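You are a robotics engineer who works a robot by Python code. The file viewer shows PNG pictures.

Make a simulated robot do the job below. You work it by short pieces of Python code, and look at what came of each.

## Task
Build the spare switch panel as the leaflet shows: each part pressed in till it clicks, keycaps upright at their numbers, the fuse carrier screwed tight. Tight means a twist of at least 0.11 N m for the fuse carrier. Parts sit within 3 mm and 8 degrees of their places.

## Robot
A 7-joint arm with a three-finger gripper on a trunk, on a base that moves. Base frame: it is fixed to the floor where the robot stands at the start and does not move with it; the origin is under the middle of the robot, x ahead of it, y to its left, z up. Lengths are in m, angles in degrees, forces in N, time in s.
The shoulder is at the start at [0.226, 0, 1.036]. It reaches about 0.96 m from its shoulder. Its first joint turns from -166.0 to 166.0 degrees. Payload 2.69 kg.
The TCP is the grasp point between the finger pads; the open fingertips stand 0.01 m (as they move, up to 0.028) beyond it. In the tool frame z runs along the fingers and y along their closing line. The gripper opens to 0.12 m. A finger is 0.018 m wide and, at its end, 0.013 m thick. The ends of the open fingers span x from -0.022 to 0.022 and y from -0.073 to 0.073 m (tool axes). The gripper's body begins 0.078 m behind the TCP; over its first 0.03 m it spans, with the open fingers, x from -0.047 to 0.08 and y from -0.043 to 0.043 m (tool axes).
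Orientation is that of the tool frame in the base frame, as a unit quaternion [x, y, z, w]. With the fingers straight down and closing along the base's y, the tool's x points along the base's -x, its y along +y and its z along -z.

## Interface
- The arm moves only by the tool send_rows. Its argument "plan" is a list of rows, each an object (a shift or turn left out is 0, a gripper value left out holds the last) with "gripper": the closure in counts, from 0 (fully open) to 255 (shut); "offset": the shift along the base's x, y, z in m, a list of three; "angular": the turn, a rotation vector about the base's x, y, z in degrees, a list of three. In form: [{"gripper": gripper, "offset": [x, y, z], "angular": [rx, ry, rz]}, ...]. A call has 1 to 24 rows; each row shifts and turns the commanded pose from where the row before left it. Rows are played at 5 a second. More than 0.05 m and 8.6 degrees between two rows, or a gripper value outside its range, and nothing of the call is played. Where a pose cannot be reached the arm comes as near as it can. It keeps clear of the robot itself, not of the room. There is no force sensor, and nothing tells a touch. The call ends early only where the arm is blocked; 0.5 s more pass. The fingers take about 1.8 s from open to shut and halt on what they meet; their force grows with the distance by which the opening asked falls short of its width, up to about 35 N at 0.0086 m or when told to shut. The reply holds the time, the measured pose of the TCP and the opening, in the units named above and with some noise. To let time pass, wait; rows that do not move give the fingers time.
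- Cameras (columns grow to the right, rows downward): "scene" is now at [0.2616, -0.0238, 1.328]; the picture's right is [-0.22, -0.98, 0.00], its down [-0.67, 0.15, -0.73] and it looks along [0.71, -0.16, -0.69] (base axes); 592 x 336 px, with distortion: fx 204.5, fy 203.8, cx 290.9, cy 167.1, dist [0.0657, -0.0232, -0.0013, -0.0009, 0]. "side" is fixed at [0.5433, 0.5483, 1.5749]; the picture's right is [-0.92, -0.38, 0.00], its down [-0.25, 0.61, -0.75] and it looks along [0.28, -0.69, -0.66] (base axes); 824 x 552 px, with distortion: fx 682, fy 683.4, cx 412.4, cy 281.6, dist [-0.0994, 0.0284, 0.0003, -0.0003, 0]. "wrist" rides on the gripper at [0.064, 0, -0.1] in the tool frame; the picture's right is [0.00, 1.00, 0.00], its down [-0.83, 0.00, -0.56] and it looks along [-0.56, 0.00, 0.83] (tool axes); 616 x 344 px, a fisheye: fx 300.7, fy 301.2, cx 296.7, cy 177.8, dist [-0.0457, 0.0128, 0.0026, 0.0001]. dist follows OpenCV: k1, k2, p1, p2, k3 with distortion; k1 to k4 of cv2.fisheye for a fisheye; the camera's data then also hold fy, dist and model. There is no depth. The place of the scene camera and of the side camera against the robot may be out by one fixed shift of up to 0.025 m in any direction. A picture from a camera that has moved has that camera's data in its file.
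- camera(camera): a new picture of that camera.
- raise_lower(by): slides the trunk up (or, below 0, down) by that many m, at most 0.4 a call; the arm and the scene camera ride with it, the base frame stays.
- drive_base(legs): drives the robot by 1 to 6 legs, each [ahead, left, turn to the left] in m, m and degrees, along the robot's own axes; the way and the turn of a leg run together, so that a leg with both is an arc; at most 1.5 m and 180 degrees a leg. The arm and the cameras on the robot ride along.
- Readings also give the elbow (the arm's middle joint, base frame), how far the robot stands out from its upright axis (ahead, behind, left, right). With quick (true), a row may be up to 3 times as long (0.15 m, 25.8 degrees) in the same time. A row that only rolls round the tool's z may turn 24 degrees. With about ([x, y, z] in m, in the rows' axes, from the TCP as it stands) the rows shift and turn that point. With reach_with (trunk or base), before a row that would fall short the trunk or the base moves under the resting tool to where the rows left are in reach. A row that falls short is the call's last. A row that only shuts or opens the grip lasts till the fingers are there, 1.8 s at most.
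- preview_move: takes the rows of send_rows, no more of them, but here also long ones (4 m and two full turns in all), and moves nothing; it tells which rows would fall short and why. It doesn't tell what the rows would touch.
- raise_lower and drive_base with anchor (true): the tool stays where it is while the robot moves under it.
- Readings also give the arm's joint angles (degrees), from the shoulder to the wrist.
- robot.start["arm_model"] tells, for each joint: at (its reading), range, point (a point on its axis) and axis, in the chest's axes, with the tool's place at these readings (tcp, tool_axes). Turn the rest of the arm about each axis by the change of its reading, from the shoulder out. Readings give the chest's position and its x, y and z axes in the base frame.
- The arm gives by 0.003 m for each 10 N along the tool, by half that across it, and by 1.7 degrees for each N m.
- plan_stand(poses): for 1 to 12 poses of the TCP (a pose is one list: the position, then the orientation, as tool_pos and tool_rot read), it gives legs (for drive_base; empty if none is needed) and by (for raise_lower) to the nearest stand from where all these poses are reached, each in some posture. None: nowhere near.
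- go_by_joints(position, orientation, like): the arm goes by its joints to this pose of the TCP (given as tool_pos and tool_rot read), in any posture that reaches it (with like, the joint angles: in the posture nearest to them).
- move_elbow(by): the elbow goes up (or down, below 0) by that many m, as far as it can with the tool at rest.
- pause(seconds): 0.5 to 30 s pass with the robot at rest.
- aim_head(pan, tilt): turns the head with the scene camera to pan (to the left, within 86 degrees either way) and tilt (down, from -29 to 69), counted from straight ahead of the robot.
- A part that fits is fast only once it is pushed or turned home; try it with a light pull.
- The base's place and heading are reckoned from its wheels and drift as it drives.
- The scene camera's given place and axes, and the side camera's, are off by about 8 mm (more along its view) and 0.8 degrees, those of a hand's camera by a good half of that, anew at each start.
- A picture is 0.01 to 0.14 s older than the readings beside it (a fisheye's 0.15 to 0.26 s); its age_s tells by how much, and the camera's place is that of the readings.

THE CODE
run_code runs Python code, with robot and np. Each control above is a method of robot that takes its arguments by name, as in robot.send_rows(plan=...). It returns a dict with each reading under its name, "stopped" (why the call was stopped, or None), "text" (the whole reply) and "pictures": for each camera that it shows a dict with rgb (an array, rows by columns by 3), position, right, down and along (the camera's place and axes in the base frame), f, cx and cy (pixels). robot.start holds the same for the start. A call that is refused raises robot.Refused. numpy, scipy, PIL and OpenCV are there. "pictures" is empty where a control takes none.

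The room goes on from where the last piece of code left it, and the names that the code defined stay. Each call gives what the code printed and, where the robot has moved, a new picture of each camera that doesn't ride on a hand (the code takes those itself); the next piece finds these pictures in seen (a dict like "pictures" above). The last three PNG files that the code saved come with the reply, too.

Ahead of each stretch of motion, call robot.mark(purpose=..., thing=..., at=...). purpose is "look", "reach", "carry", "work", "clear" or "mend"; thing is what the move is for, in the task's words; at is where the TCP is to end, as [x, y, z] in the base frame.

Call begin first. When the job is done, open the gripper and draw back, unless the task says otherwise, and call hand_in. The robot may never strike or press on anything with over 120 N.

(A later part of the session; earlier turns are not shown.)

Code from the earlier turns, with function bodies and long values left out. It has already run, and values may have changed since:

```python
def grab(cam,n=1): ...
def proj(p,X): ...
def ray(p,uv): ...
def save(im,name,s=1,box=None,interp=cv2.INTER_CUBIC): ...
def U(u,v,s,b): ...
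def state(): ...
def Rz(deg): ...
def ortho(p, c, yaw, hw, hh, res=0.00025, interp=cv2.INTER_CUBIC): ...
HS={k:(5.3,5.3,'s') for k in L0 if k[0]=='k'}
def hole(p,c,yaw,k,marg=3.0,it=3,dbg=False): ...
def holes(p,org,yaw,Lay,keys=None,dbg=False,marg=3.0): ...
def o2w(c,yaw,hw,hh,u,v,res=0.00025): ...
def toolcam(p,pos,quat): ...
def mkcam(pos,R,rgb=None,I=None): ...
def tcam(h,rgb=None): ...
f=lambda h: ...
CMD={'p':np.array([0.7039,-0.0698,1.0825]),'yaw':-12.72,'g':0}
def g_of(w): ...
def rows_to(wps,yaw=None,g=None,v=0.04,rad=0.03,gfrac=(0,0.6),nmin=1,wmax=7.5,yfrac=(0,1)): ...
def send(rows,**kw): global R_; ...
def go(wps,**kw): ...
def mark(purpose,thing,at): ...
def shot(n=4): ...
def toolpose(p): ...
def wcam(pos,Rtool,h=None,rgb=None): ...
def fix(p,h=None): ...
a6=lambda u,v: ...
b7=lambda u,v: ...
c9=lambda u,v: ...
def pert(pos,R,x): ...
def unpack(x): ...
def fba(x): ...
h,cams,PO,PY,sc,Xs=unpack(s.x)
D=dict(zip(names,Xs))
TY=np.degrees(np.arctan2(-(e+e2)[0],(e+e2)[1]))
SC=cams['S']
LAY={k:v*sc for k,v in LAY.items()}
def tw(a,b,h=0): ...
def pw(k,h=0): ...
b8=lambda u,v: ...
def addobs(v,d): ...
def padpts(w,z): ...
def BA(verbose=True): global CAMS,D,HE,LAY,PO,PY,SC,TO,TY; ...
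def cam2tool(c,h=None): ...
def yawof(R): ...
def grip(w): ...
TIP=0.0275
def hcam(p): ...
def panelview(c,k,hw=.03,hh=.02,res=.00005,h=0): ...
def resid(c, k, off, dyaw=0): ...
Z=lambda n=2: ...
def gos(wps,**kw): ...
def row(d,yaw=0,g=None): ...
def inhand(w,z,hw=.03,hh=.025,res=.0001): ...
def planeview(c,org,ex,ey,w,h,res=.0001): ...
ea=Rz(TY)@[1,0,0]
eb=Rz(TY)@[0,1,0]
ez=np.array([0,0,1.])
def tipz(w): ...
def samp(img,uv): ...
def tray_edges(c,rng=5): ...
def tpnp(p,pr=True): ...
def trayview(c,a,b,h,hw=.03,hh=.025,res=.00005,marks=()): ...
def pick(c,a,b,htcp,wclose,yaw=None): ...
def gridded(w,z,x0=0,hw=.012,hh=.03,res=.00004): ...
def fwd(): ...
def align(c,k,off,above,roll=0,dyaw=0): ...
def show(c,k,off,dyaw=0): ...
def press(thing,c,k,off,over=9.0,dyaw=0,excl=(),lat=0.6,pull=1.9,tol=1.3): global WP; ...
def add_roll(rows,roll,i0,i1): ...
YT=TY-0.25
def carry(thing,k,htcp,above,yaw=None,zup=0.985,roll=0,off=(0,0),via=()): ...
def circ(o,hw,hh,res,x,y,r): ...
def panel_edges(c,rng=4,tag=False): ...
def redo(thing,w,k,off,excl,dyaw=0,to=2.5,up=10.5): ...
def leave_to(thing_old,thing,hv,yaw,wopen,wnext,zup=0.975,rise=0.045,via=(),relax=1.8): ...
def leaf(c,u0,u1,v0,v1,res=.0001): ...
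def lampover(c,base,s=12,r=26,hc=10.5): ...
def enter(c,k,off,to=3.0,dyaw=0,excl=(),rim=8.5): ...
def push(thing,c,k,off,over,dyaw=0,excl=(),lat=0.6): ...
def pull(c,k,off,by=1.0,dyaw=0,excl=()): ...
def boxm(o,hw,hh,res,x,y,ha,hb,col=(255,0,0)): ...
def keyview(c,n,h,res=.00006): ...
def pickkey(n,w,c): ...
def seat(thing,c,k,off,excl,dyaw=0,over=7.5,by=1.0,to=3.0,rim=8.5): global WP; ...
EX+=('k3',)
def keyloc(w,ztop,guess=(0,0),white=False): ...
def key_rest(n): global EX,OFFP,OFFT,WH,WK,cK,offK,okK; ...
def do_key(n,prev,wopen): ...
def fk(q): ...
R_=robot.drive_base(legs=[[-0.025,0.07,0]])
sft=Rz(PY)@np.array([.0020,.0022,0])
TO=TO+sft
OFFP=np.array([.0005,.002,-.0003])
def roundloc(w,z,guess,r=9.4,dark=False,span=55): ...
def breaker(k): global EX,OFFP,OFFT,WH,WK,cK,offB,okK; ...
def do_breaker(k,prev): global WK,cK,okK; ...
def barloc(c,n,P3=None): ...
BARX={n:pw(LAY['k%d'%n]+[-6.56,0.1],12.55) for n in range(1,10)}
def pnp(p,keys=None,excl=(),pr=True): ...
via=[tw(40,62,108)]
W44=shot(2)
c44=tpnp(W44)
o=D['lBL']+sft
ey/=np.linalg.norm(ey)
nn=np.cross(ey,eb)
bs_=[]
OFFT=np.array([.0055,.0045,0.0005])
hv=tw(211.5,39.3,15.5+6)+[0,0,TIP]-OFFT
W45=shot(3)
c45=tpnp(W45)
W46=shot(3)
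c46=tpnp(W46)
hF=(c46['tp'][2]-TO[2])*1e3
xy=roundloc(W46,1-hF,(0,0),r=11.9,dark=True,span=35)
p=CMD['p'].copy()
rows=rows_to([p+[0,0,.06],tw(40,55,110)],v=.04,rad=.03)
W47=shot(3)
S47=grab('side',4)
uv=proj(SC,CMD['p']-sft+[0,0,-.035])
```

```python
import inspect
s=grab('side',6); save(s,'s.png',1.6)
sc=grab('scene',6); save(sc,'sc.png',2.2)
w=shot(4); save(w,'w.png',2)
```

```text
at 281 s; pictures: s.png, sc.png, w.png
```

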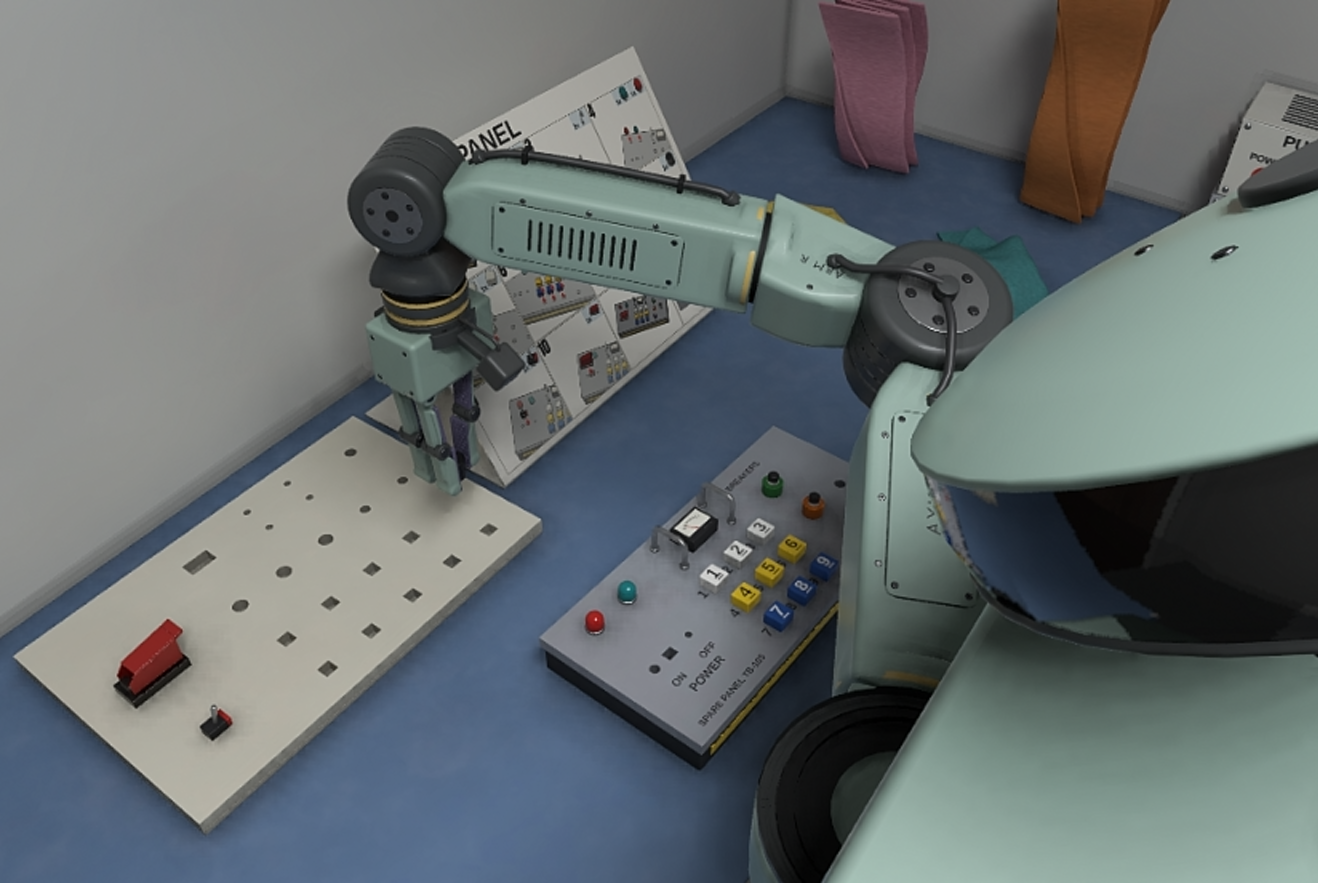

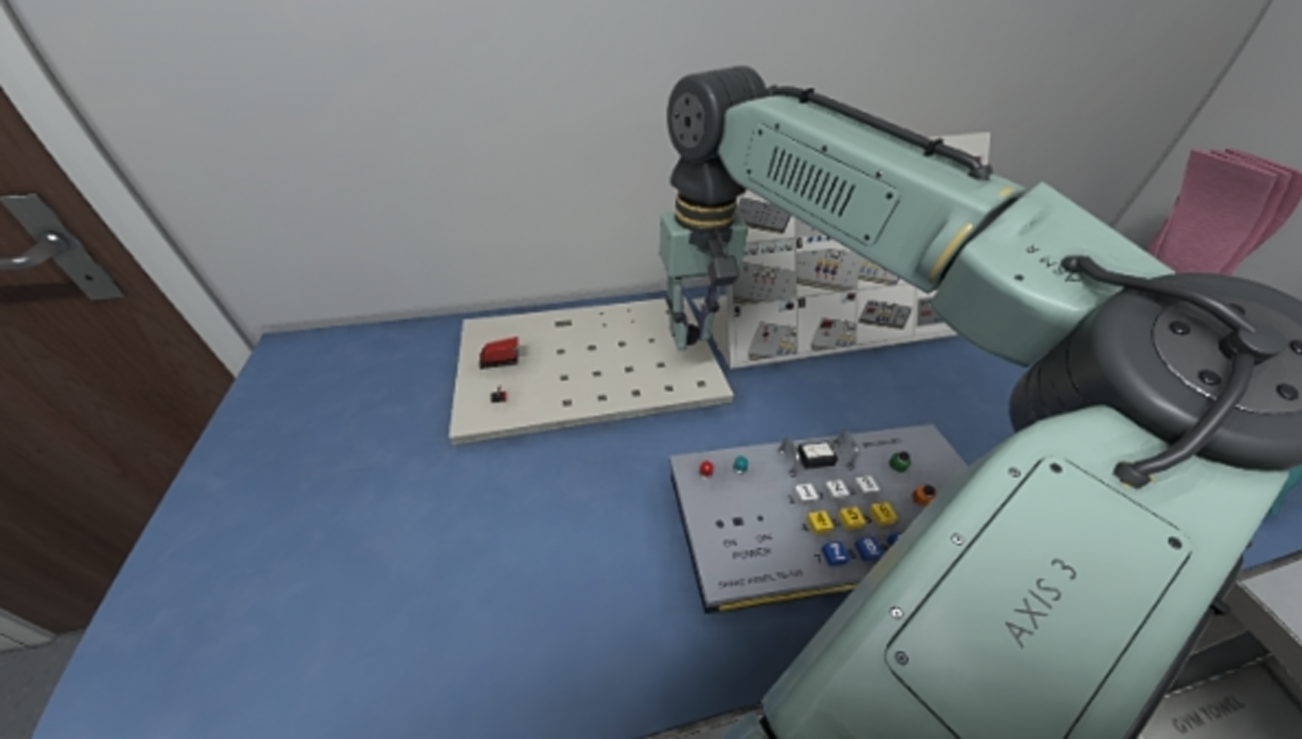

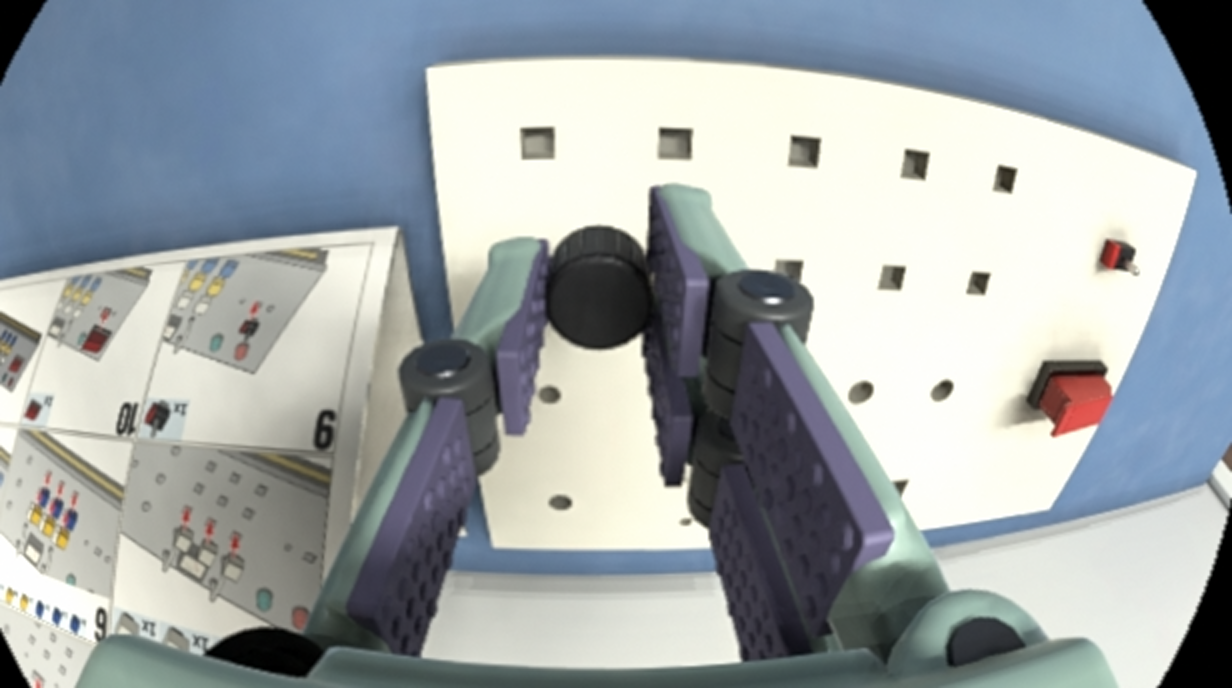

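```python
print(pw('fuse'), HS['fuse'], (CMD['p']-TO)@Rz(TY)*1e3)
YF=PY+158
offF=np.array([xy[0],xy[1],-hF])
hv=pw('fuse',46)-Rz(YF)@offF/1e3-OFFP
p0=CMD['p'].copy()
rows=rows_to([[p0[0]-0.02,p0[1],0.998],[hv[0]+0.01,hv[1]+0.01,1.0],hv+[0,0,.002]],v=0.02,rad=0.05,nmin=24)
wv=np.array([0,2,4,6.5]+[8.4]*16+[6,4,2,0.5]); wv*= (YF-CMD['yaw'])/wv.sum(); print(wv.max(), hv)
for r,a in zip(rows,wv): r['angular']=[0,0,round(float(a),4)]
print(len(rows),[round(float(np.linalg.norm(r['offset']))*1e3,1) for r in rows])
pv=robot.preview_move(plan=rows); print(pv['text'])
save(leaf(dict(SC,rgb=s['rgb']),0,.42,0,.3,res=.0003),'a.png')
```

```text
[ 0.6534 -0.1866  0.8887] (5.2, 5.2, 'c') [ 39.9989  54.9996 110.0002]
8.194310384491974 [ 0.6524 -0.1899  0.9677]
24 [7.2, 9.3, 11.1, 12.9, 14.5, 15.8, 16.9, 17.9, 18.7, 19.2, 19.6, 19.8, 19.8, 19.6, 19.2, 18.7, 17.9, 16.9, 15.8, 14.5, 12.9, 11.0, 9.3, 7.2]
every row is in reach
at 281 s; pictures: scene, side, a.png
```

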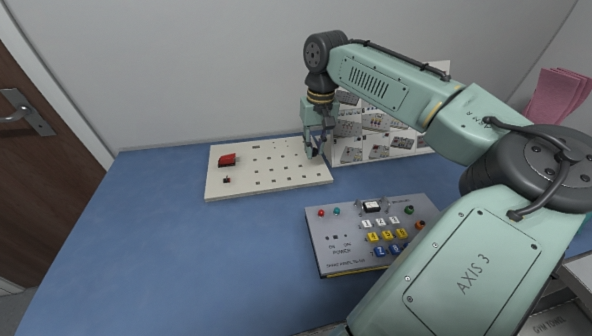

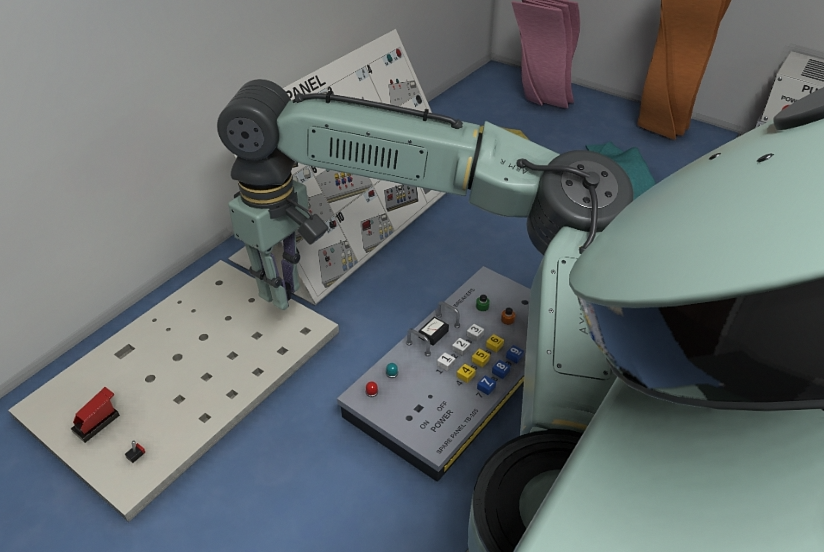

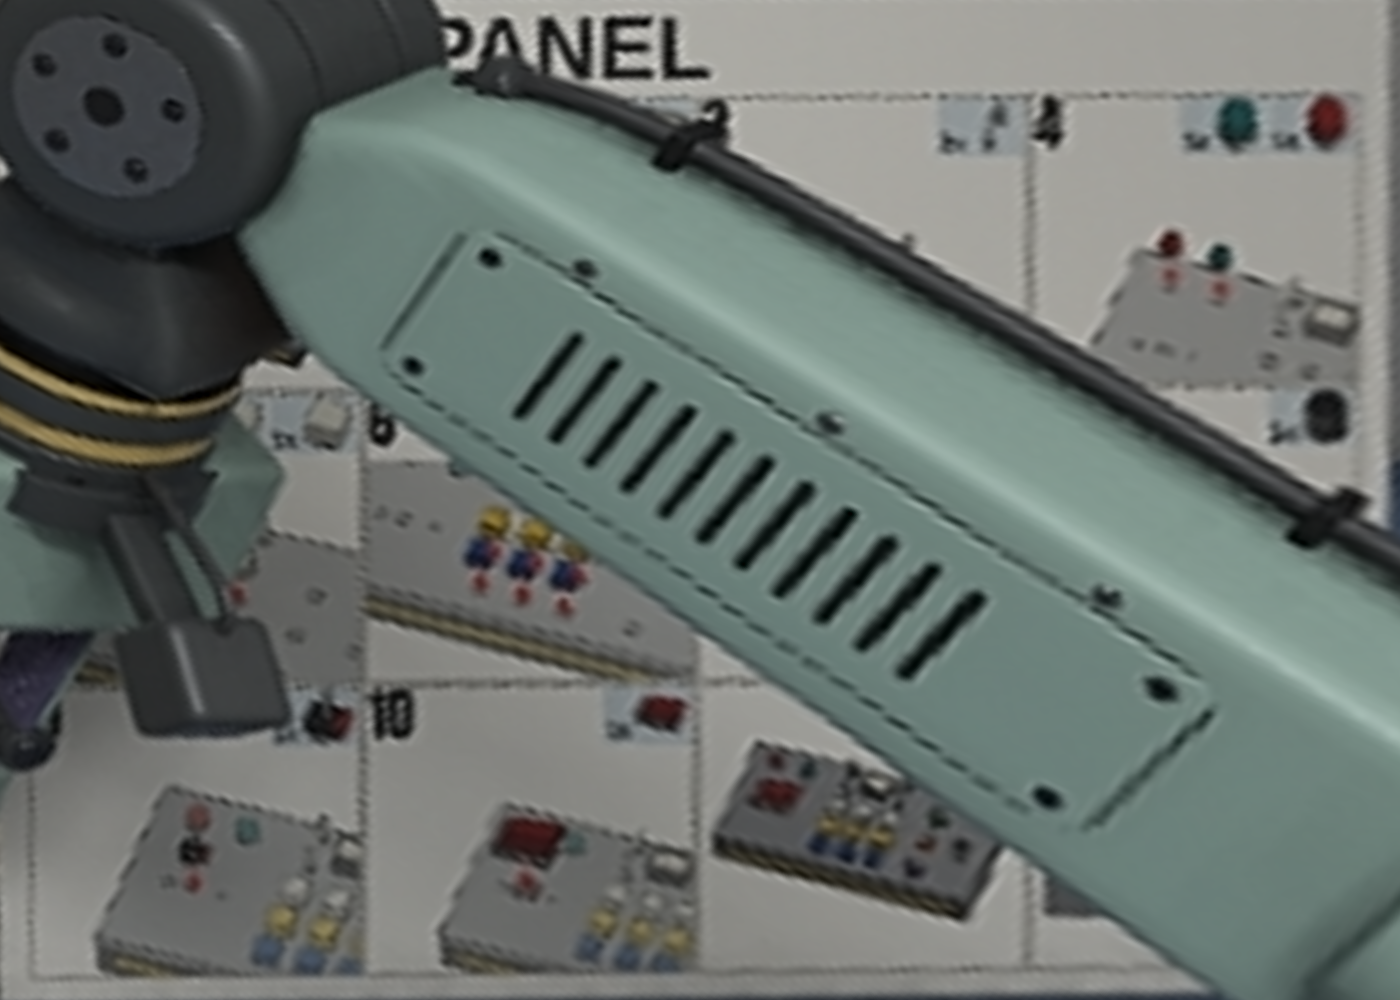

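```python
mark('carry','fuse carrier',pw('fuse',hF))
send(rows); send([row([0,0,-.002])]+Z())
print(R_['joint angles'],R_["joints allow a turn about the tool's z of"],R_['elbow'])
w=shot(4); save(w,'w.png',2); print(EX)
c=pnp(w,excl=EX); show(c,'fuse',offF,158)
save(panelview(c,'fuse',.04,.03,.00008),'a.png')
```

```text
t=286.2 cmd=[ 0.6524 -0.1899  0.9697] err=[0.5 1.6 0.4] yaw=141.57/141.81 tilt=[-0.25  0.33] w=0.0232 stop=None
t=286.8 cmd=[ 0.6524 -0.1899  0.9677] err=[-0.3  0.9  1.3] yaw=141.57/141.81 tilt=[-0.36  0.37] w=0.0232 stop=None
[114.6, 102.3, -74.8, 101.8, 105.7, -102.3, -163.8] [80.0, -10.0] [0.3399, -0.026, 1.1208]
('meter', 'rLf', 'rLb', 'rRf', 'rRb', 'teal', 'red', 'k3', 'k2', 'k1', 'k6', 'k5', 'k4', 'k9', 'k8', 'k7', 'green', 'orange', 'purple')
pnp 0 1 + 132 rms px 0.14 0.11 vs cmd [1.88 1.51 0.05] vs read [ 2.2  0.6 -1.3] yaw 141.74 tilt [-0.16  0.21]
  to go (fwd,left,up) mm [ -0.32   1.1  -46.35] yaw 0.07
at 287 s; pictures: scene, side, w.png, a.png
```

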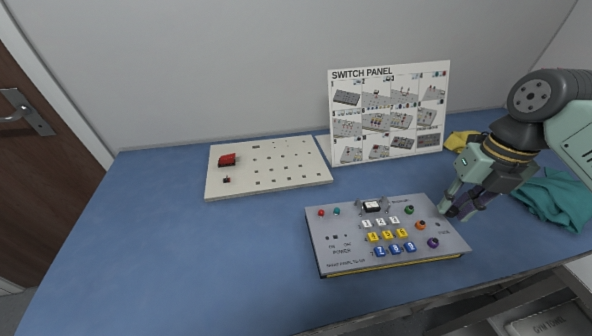

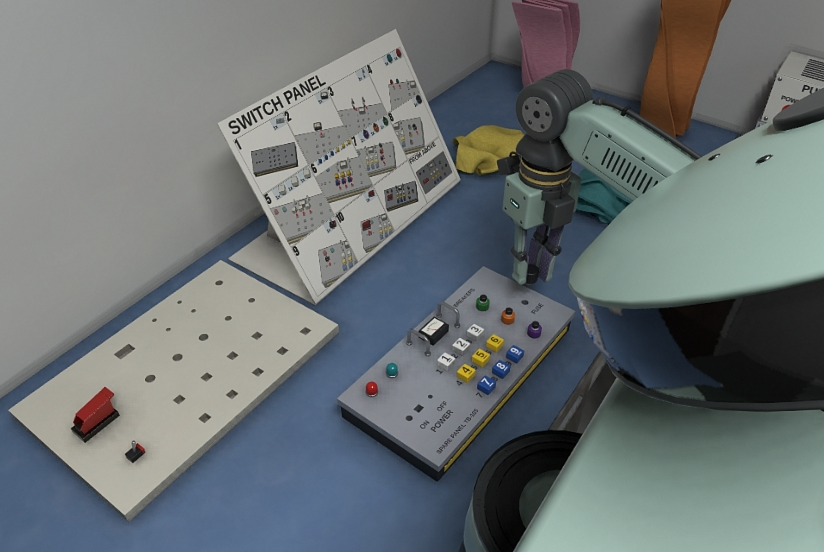

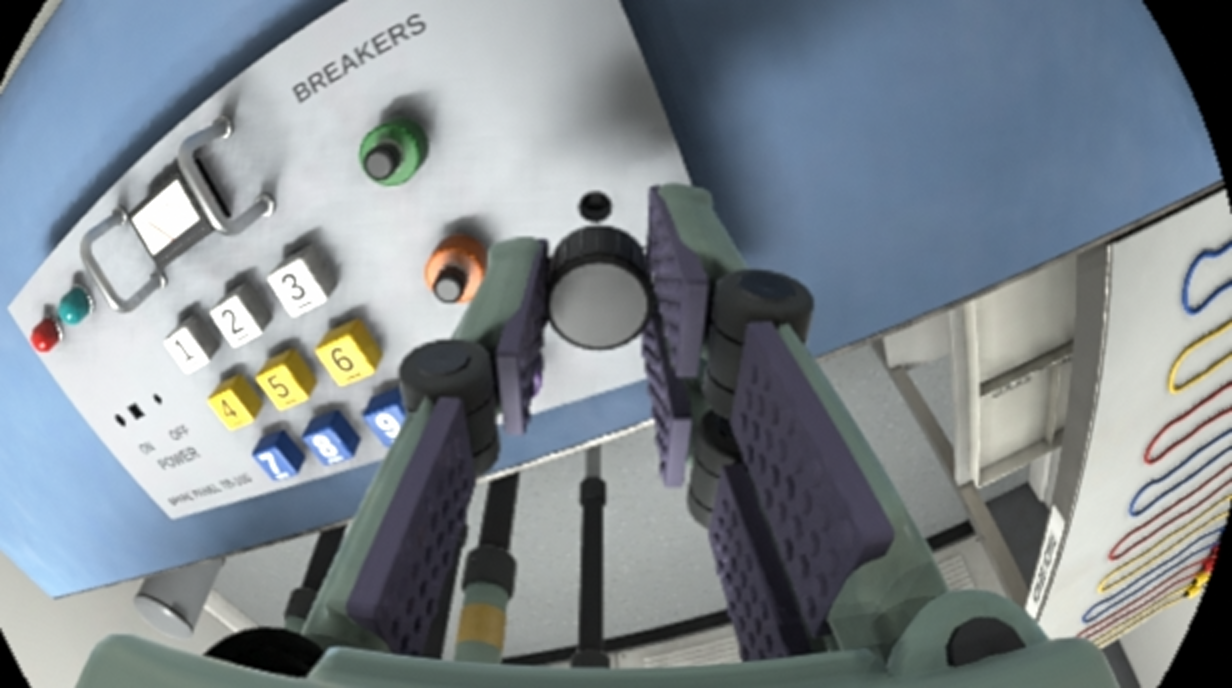

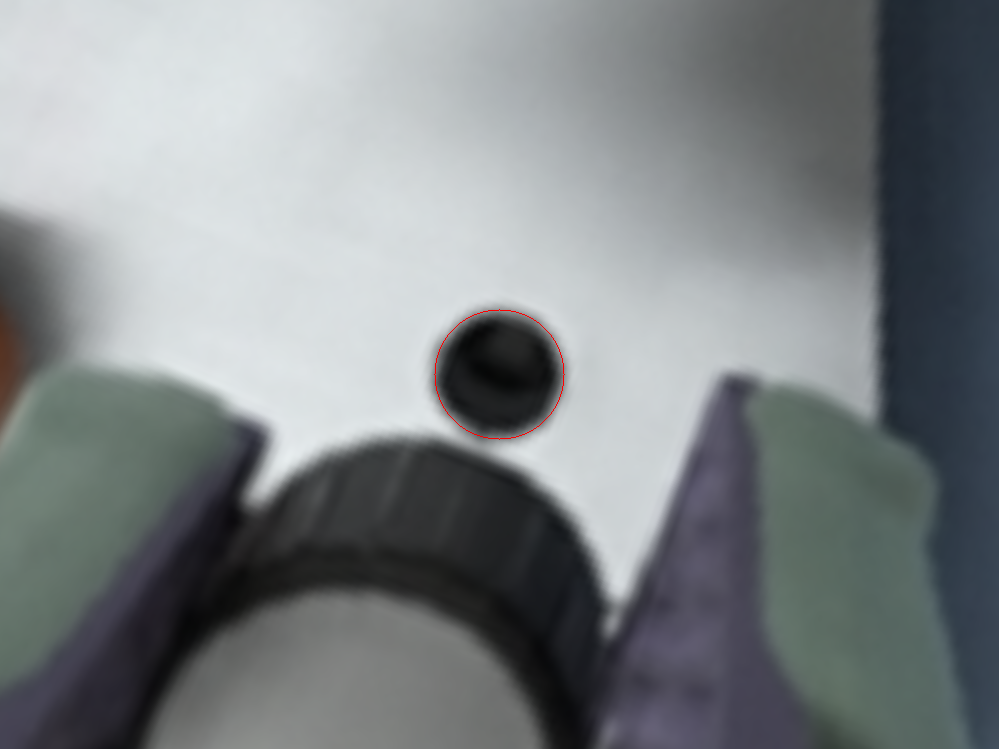

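```python
s=grab('side',16); sc=grab('scene',12)
save(255*(np.clip(s['rgb'],0,255)/255)**0.6,'a.png',12,(495,235,565,315))
save(255*(np.clip(sc['rgb'],0,255)/255)**0.6,'b.png',14,(425,180,495,240))
save(leaf(dict(SC,rgb=s['rgb']),.29,.42,0.08,.195,res=.00012),'c.png')
print(proj(SC,np.array([pw('fuse',h)-sft for h in (0,30,35,40,46.3,61.8)])))
```

```text
[[524.4041 301.9375]
 [526.7763 286.6254]
 [527.1799 284.0124]
 [527.5859 281.3816]
 [528.1009 278.0411]
 [529.3847 269.6988]]
at 287 s; pictures: a.png, b.png, c.png
```

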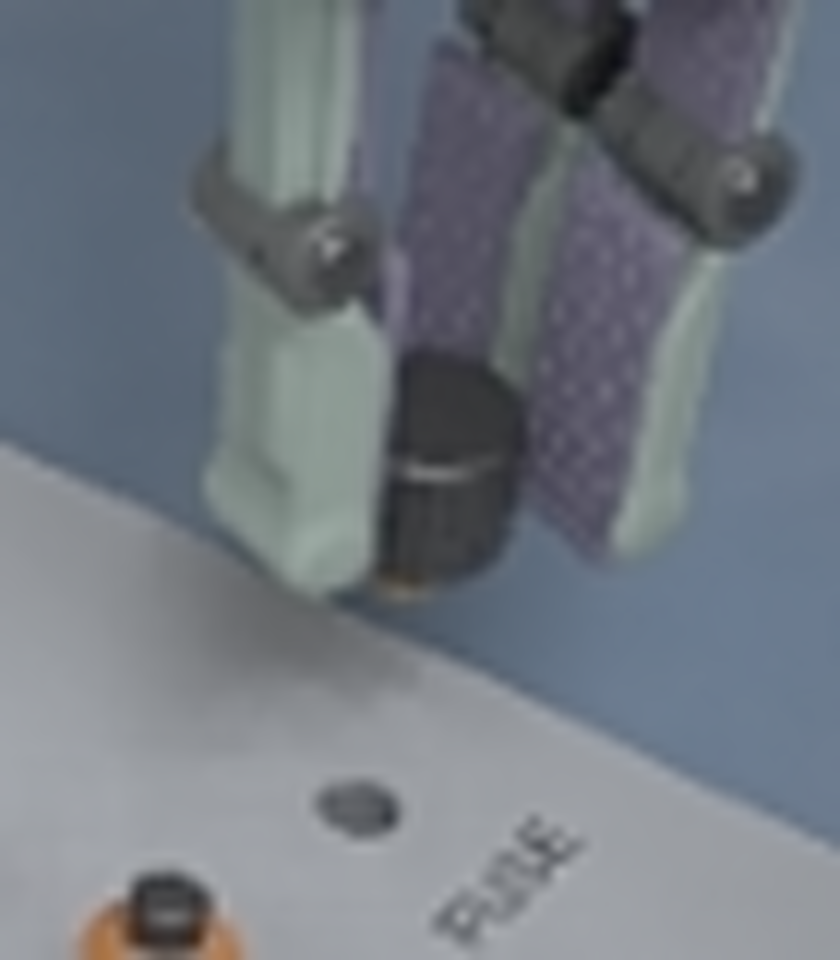

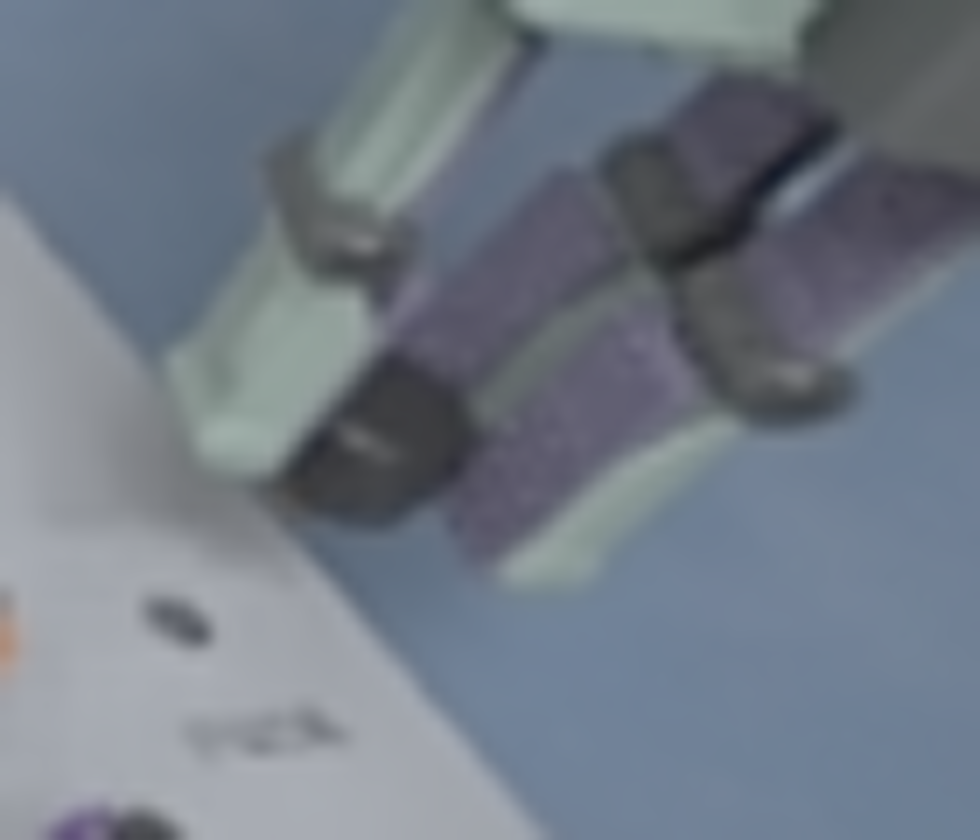

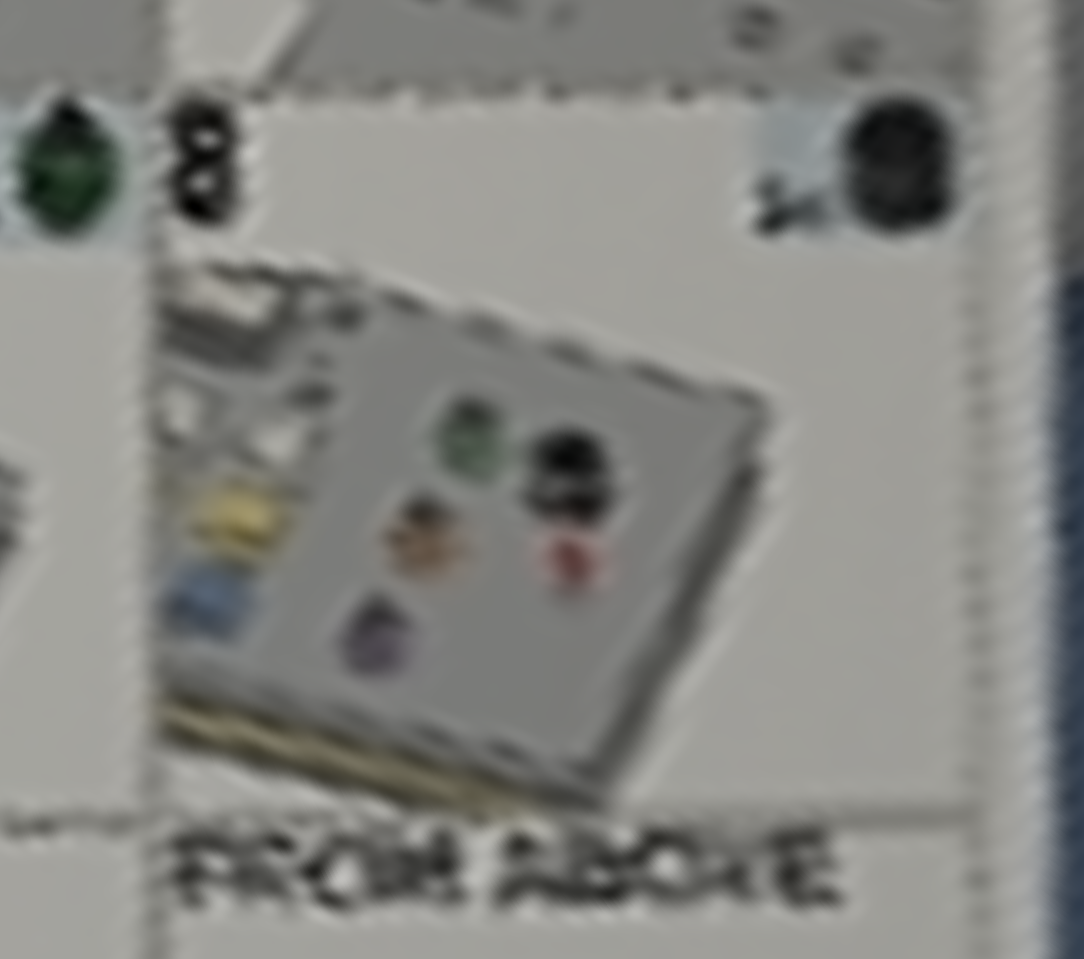

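```python
d,dy=resid(c,'fuse',offF,158)
h=-d[2]; T=h-0.012
send([row([d[0]*.4,d[1]*.4,-T*.18]),row([d[0]*.4,d[1]*.4,-T*.32]),row([d[0]*.2,d[1]*.2,-T*.28]),row([0,0,-T*.16]),row([0,0,-T*.06])]+Z())
w=shot(4); save(w,'w.png',2)
EXF=EX+('fuse',)
c=pnp(w,excl=EXF); show(c,'fuse',offF,158)
o=gridded(w,-32.75,0,.02,.02,.00005); circ(o,.02,.02,.00005,xy[0],xy[1],11.9)
o2=gridded(w,-17.25,0,.02,.02,.00005); circ(o2,.02,.02,.00005,xy[0],xy[1],11.9)
save(np.hstack([o,o2]),'a.png')
```

```text
t=288.3 cmd=[ 0.6524 -0.1888  0.9333] err=[-0.5  0.2  0.4] yaw=141.46/141.81 tilt=[-0.25  0.33] w=0.0232 stop=None
pnp 3 1 + 112 rms px 0.14 0.11 vs cmd [1.36 1.29 0.51] vs read [1.9 1.1 0.2] yaw 141.75 tilt [-0.18  0.18]
  to go (fwd,left,up) mm [  0.45   0.39 -12.47] yaw 0.06
at 288 s; pictures: scene, side, w.png, a.png
```

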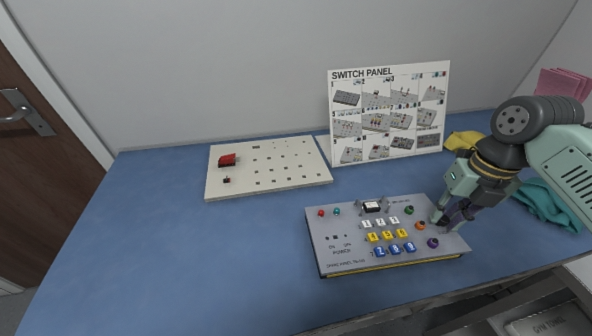

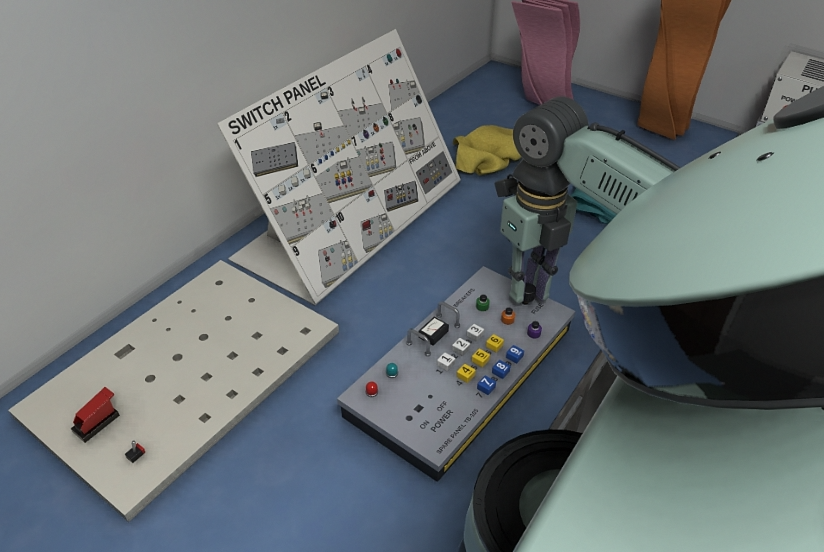

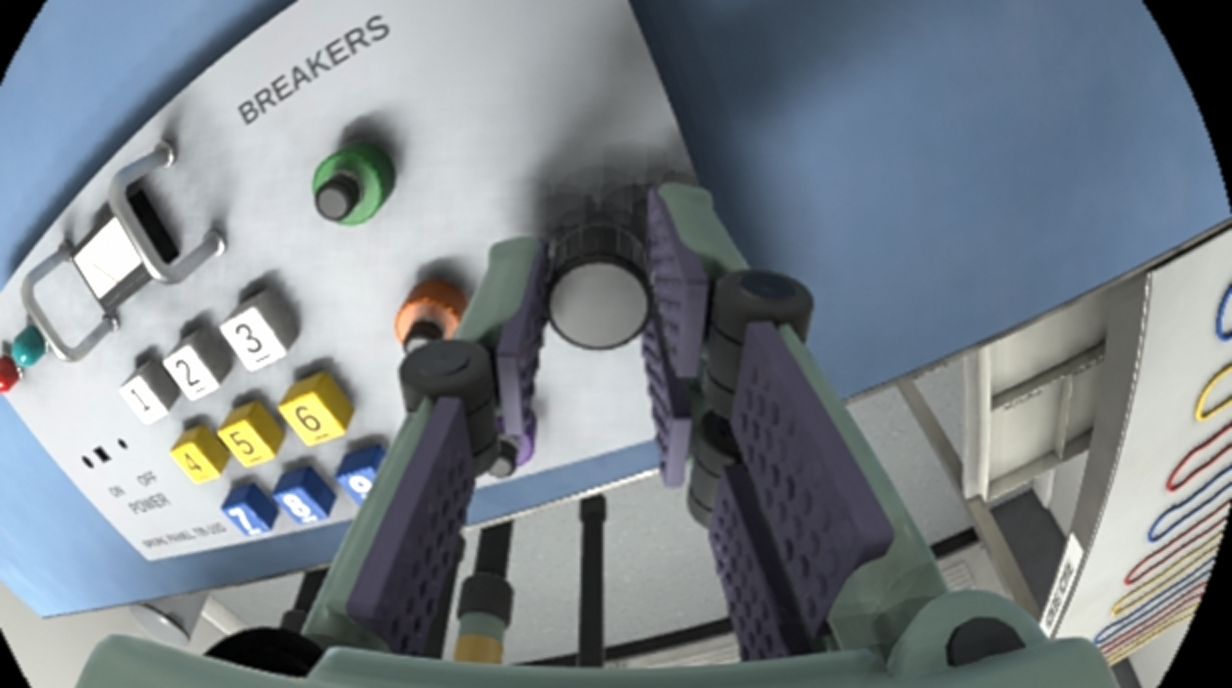

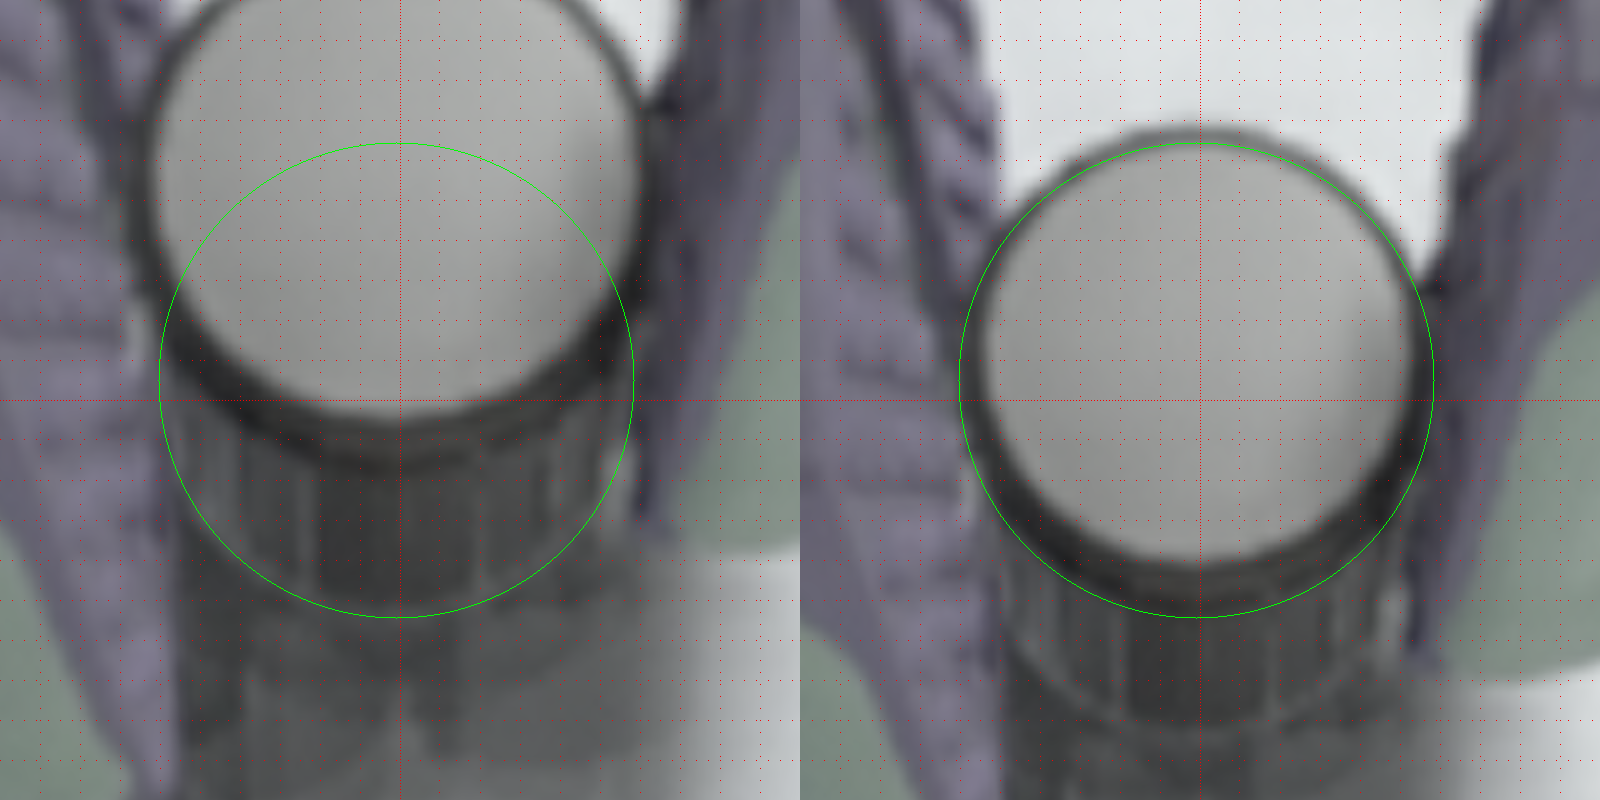

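```python
print(c['hs'],c['bs'],list(LAY),BARX.keys())
o=ortho(c,pw([0,-60]),PY,.12,.10,.0002)[0]; save(o,'a.png')
```

```text
{'gL': array([ 43.3958, 230.6119]), 'tog': array([ 50.4806, 226.8057]), 'gR': array([ 60.7562, 221.5022])} {7: array([127.1598, 265.3082])} ['k1', 'k2', 'k3', 'k4', 'k5', 'k6', 'k7', 'k8', 'k9', 'meter', 'rLb', 'rLf', 'rRb', 'rRf', 'red', 'teal', 'gL', 'tog', 'gR', 'green', 'orange', 'purple', 'fuse'] dict_keys([1, 2, 3, 4, 5, 6, 7, 8, 9])
at 288 s; pictures: a.png
```

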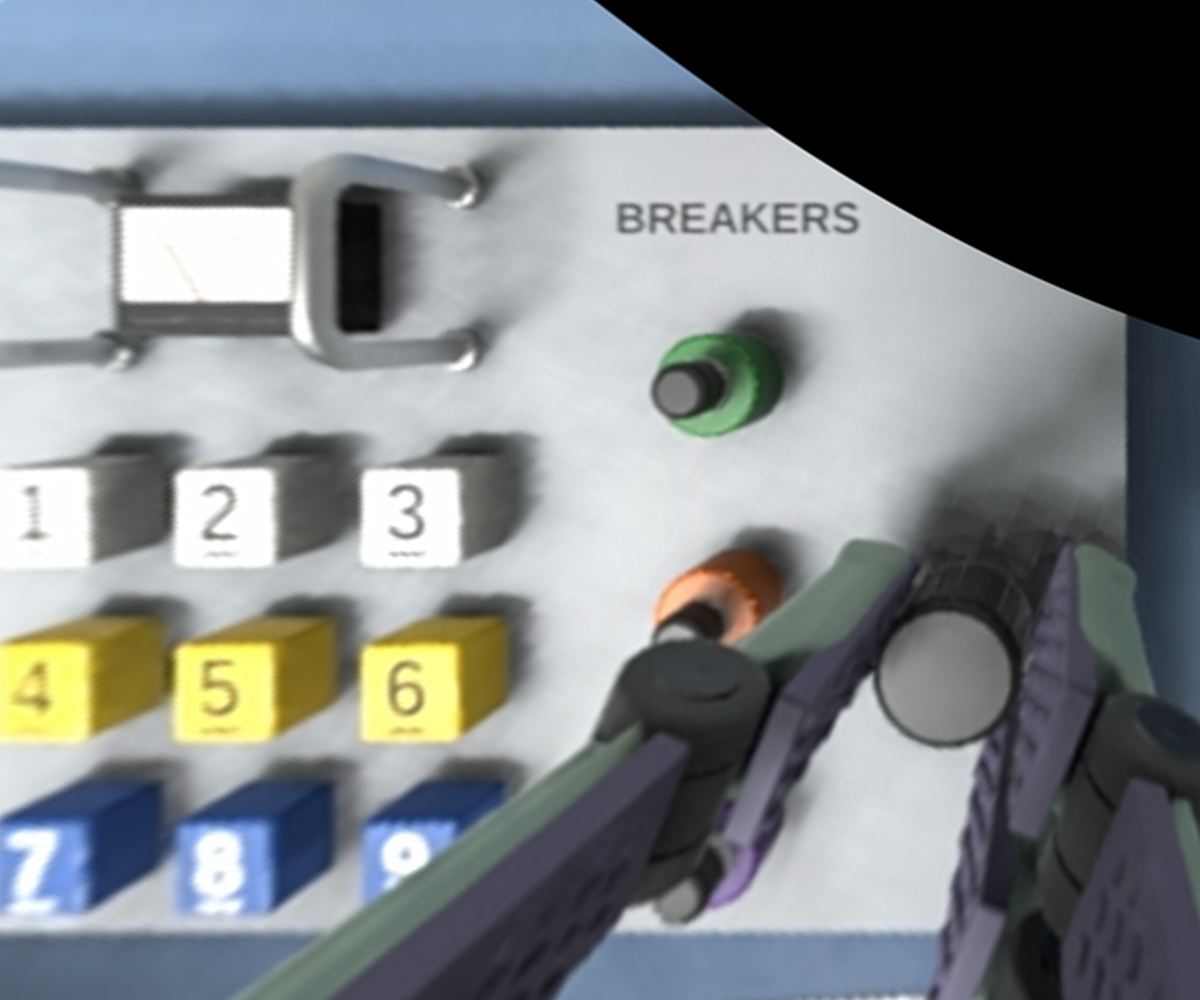

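```python
w,c,ok=enter(c,'fuse',offF,to=2.5,dyaw=158,excl=EXF); print(ok)
s=grab('side',10)
save(255*(np.clip(s['rgb'],0,255)/255)**0.6,'a.png',12,(495,255,565,325))
o=gridded(w,-32.75,0,.02,.02,.00005); circ(o,.02,.02,.00005,xy[0],xy[1],11.9)
o2=gridded(w,-17.25,0,.02,.02,.00005); circ(o2,.02,.02,.00005,xy[0],xy[1],11.9)
save(np.hstack([o,o2]),'b.png')
```

```text
t=290.0 cmd=[ 0.653  -0.1885  0.9234] err=[ 0.3 -1.3  3.8] yaw=141.46/141.87 tilt=[-0.25  0.33] w=0.0232 stop=None
pnp 3 1 + 104 rms px 0.32 0.10 vs cmd [1.83 1.07 3.51] vs read [ 1.5  2.4 -0.3] yaw 141.74 tilt [-0.18  0.17]
  to go (fwd,left,up) mm [-0.51  0.08 -5.49] yaw 0.07
False
at 290 s; pictures: scene, side, a.png, b.png
```

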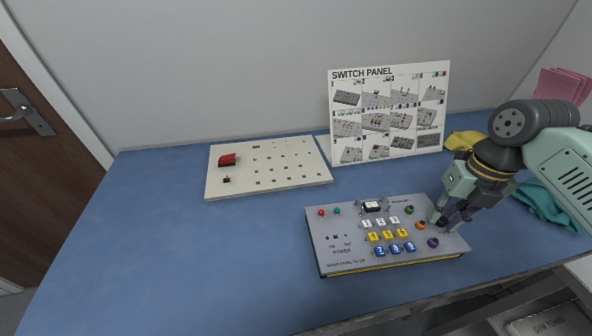

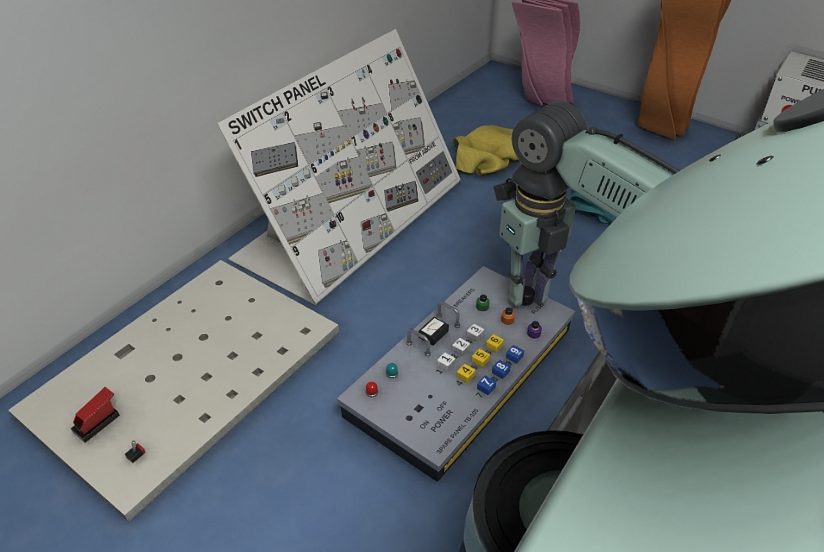

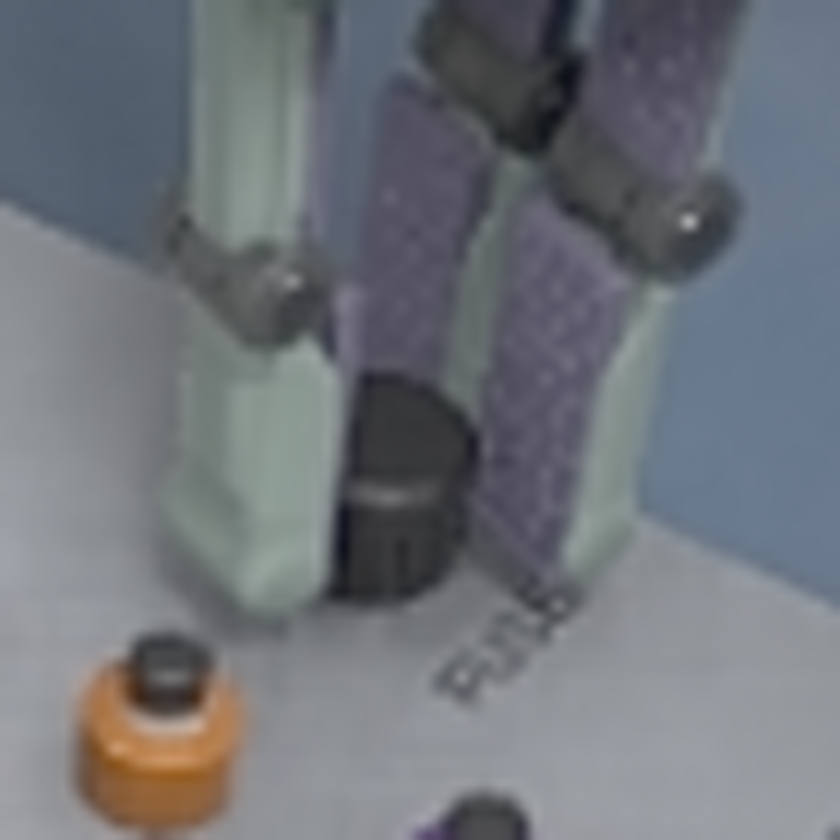

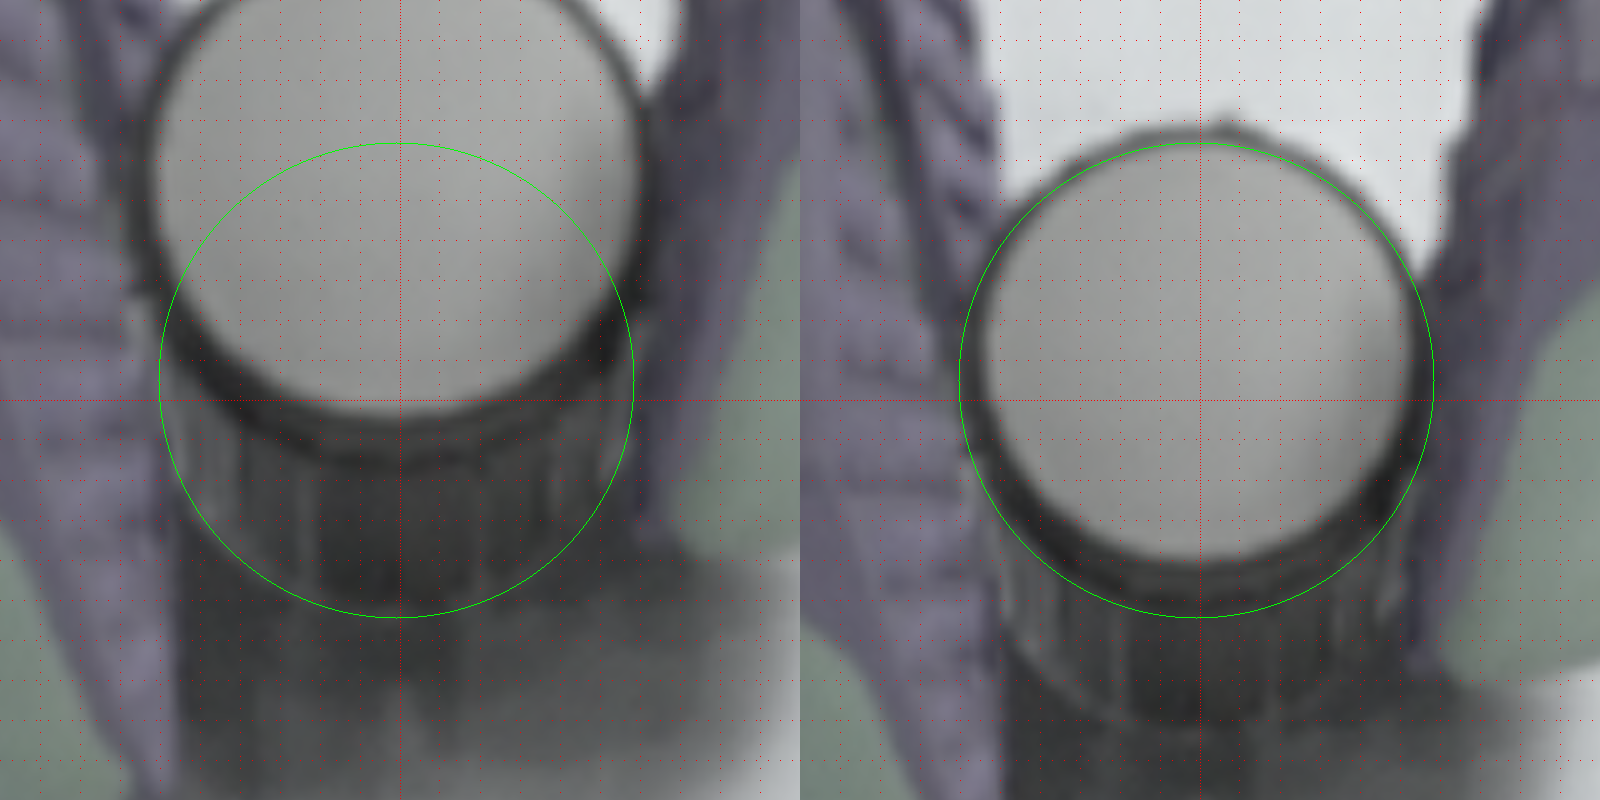

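```python
ECC=np.array([0.87,0.46,0])/1e3
def turn(ang,dz=0,dxy=(0,0),g=None,wmax=8.4,ecc=None,settle=2,ramp=(0.3,0.65)):
    ecc=ECC if ecc is None else ecc
    n=int(np.ceil(abs(ang)/wmax-2*sum(ramp)))+2*len(ramp); n=max(n,2*len(ramp))
    wv=np.array(list(ramp)+[1]*(n-2*len(ramp))+list(ramp)[::-1]); wv=wv/wv.sum(); y=CMD['yaw']; rows=[]
    for i,f in enumerate(wv):
        d=(Rz(y)-Rz(y+ang*f))@ecc+[0,0,dz*f]; y+=ang*f
        if i<3: d[:2]+=np.array(dxy)/3
        rows.append(row(d,ang*f,g))
    rows+=Z(settle)
    while len(rows)>24: send(rows[:22]); rows=rows[22:]
    return send(rows)
d,dy=resid(c,'fuse',offF,158)
W0=w
mark('work','fuse carrier',pw('fuse',hF))
turn(-158,dz=-0.001,dxy=d[:2]*0.8,g=215)
print(R_['joint angles'])
w=shot(4); c=pnp(w,excl=EXF); show(c,'fuse',offF,0)
def knobview(w):
    o=gridded(w,-32.75,0,.02,.02,.00005); circ(o,.02,.02,.00005,xy[0],xy[1],11.9)
    o2=gridded(w,-17.25,0,.02,.02,.00005); circ(o2,.02,.02,.00005,xy[0],xy[1],11.9)
    return np.hstack([o,o2])
save(knobview(w),'b.png'); save(w,'w.png',2)
```

```text
t=294.7 cmd=[ 0.6507 -0.1884  0.9224] err=[0.3 0.7 4.6] yaw=-16.21/-16.13 tilt=[ 0.31 -0.28] w=0.0232 stop=None
[117.4, 107.4, -84.2, 105.4, 108.2, -90.5, -7.4]
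pnp 2 4 + 92 rms px 0.23 0.21 vs cmd [1.06 1.98 3.34] vs read [ 0.7  1.3 -1.3] yaw -16.05 tilt [ 0.2 -0.3]
  to go (fwd,left,up) mm [ 0.47  0.18 -4.32] yaw -0.14
at 295 s; pictures: scene, side, b.png, w.png
```

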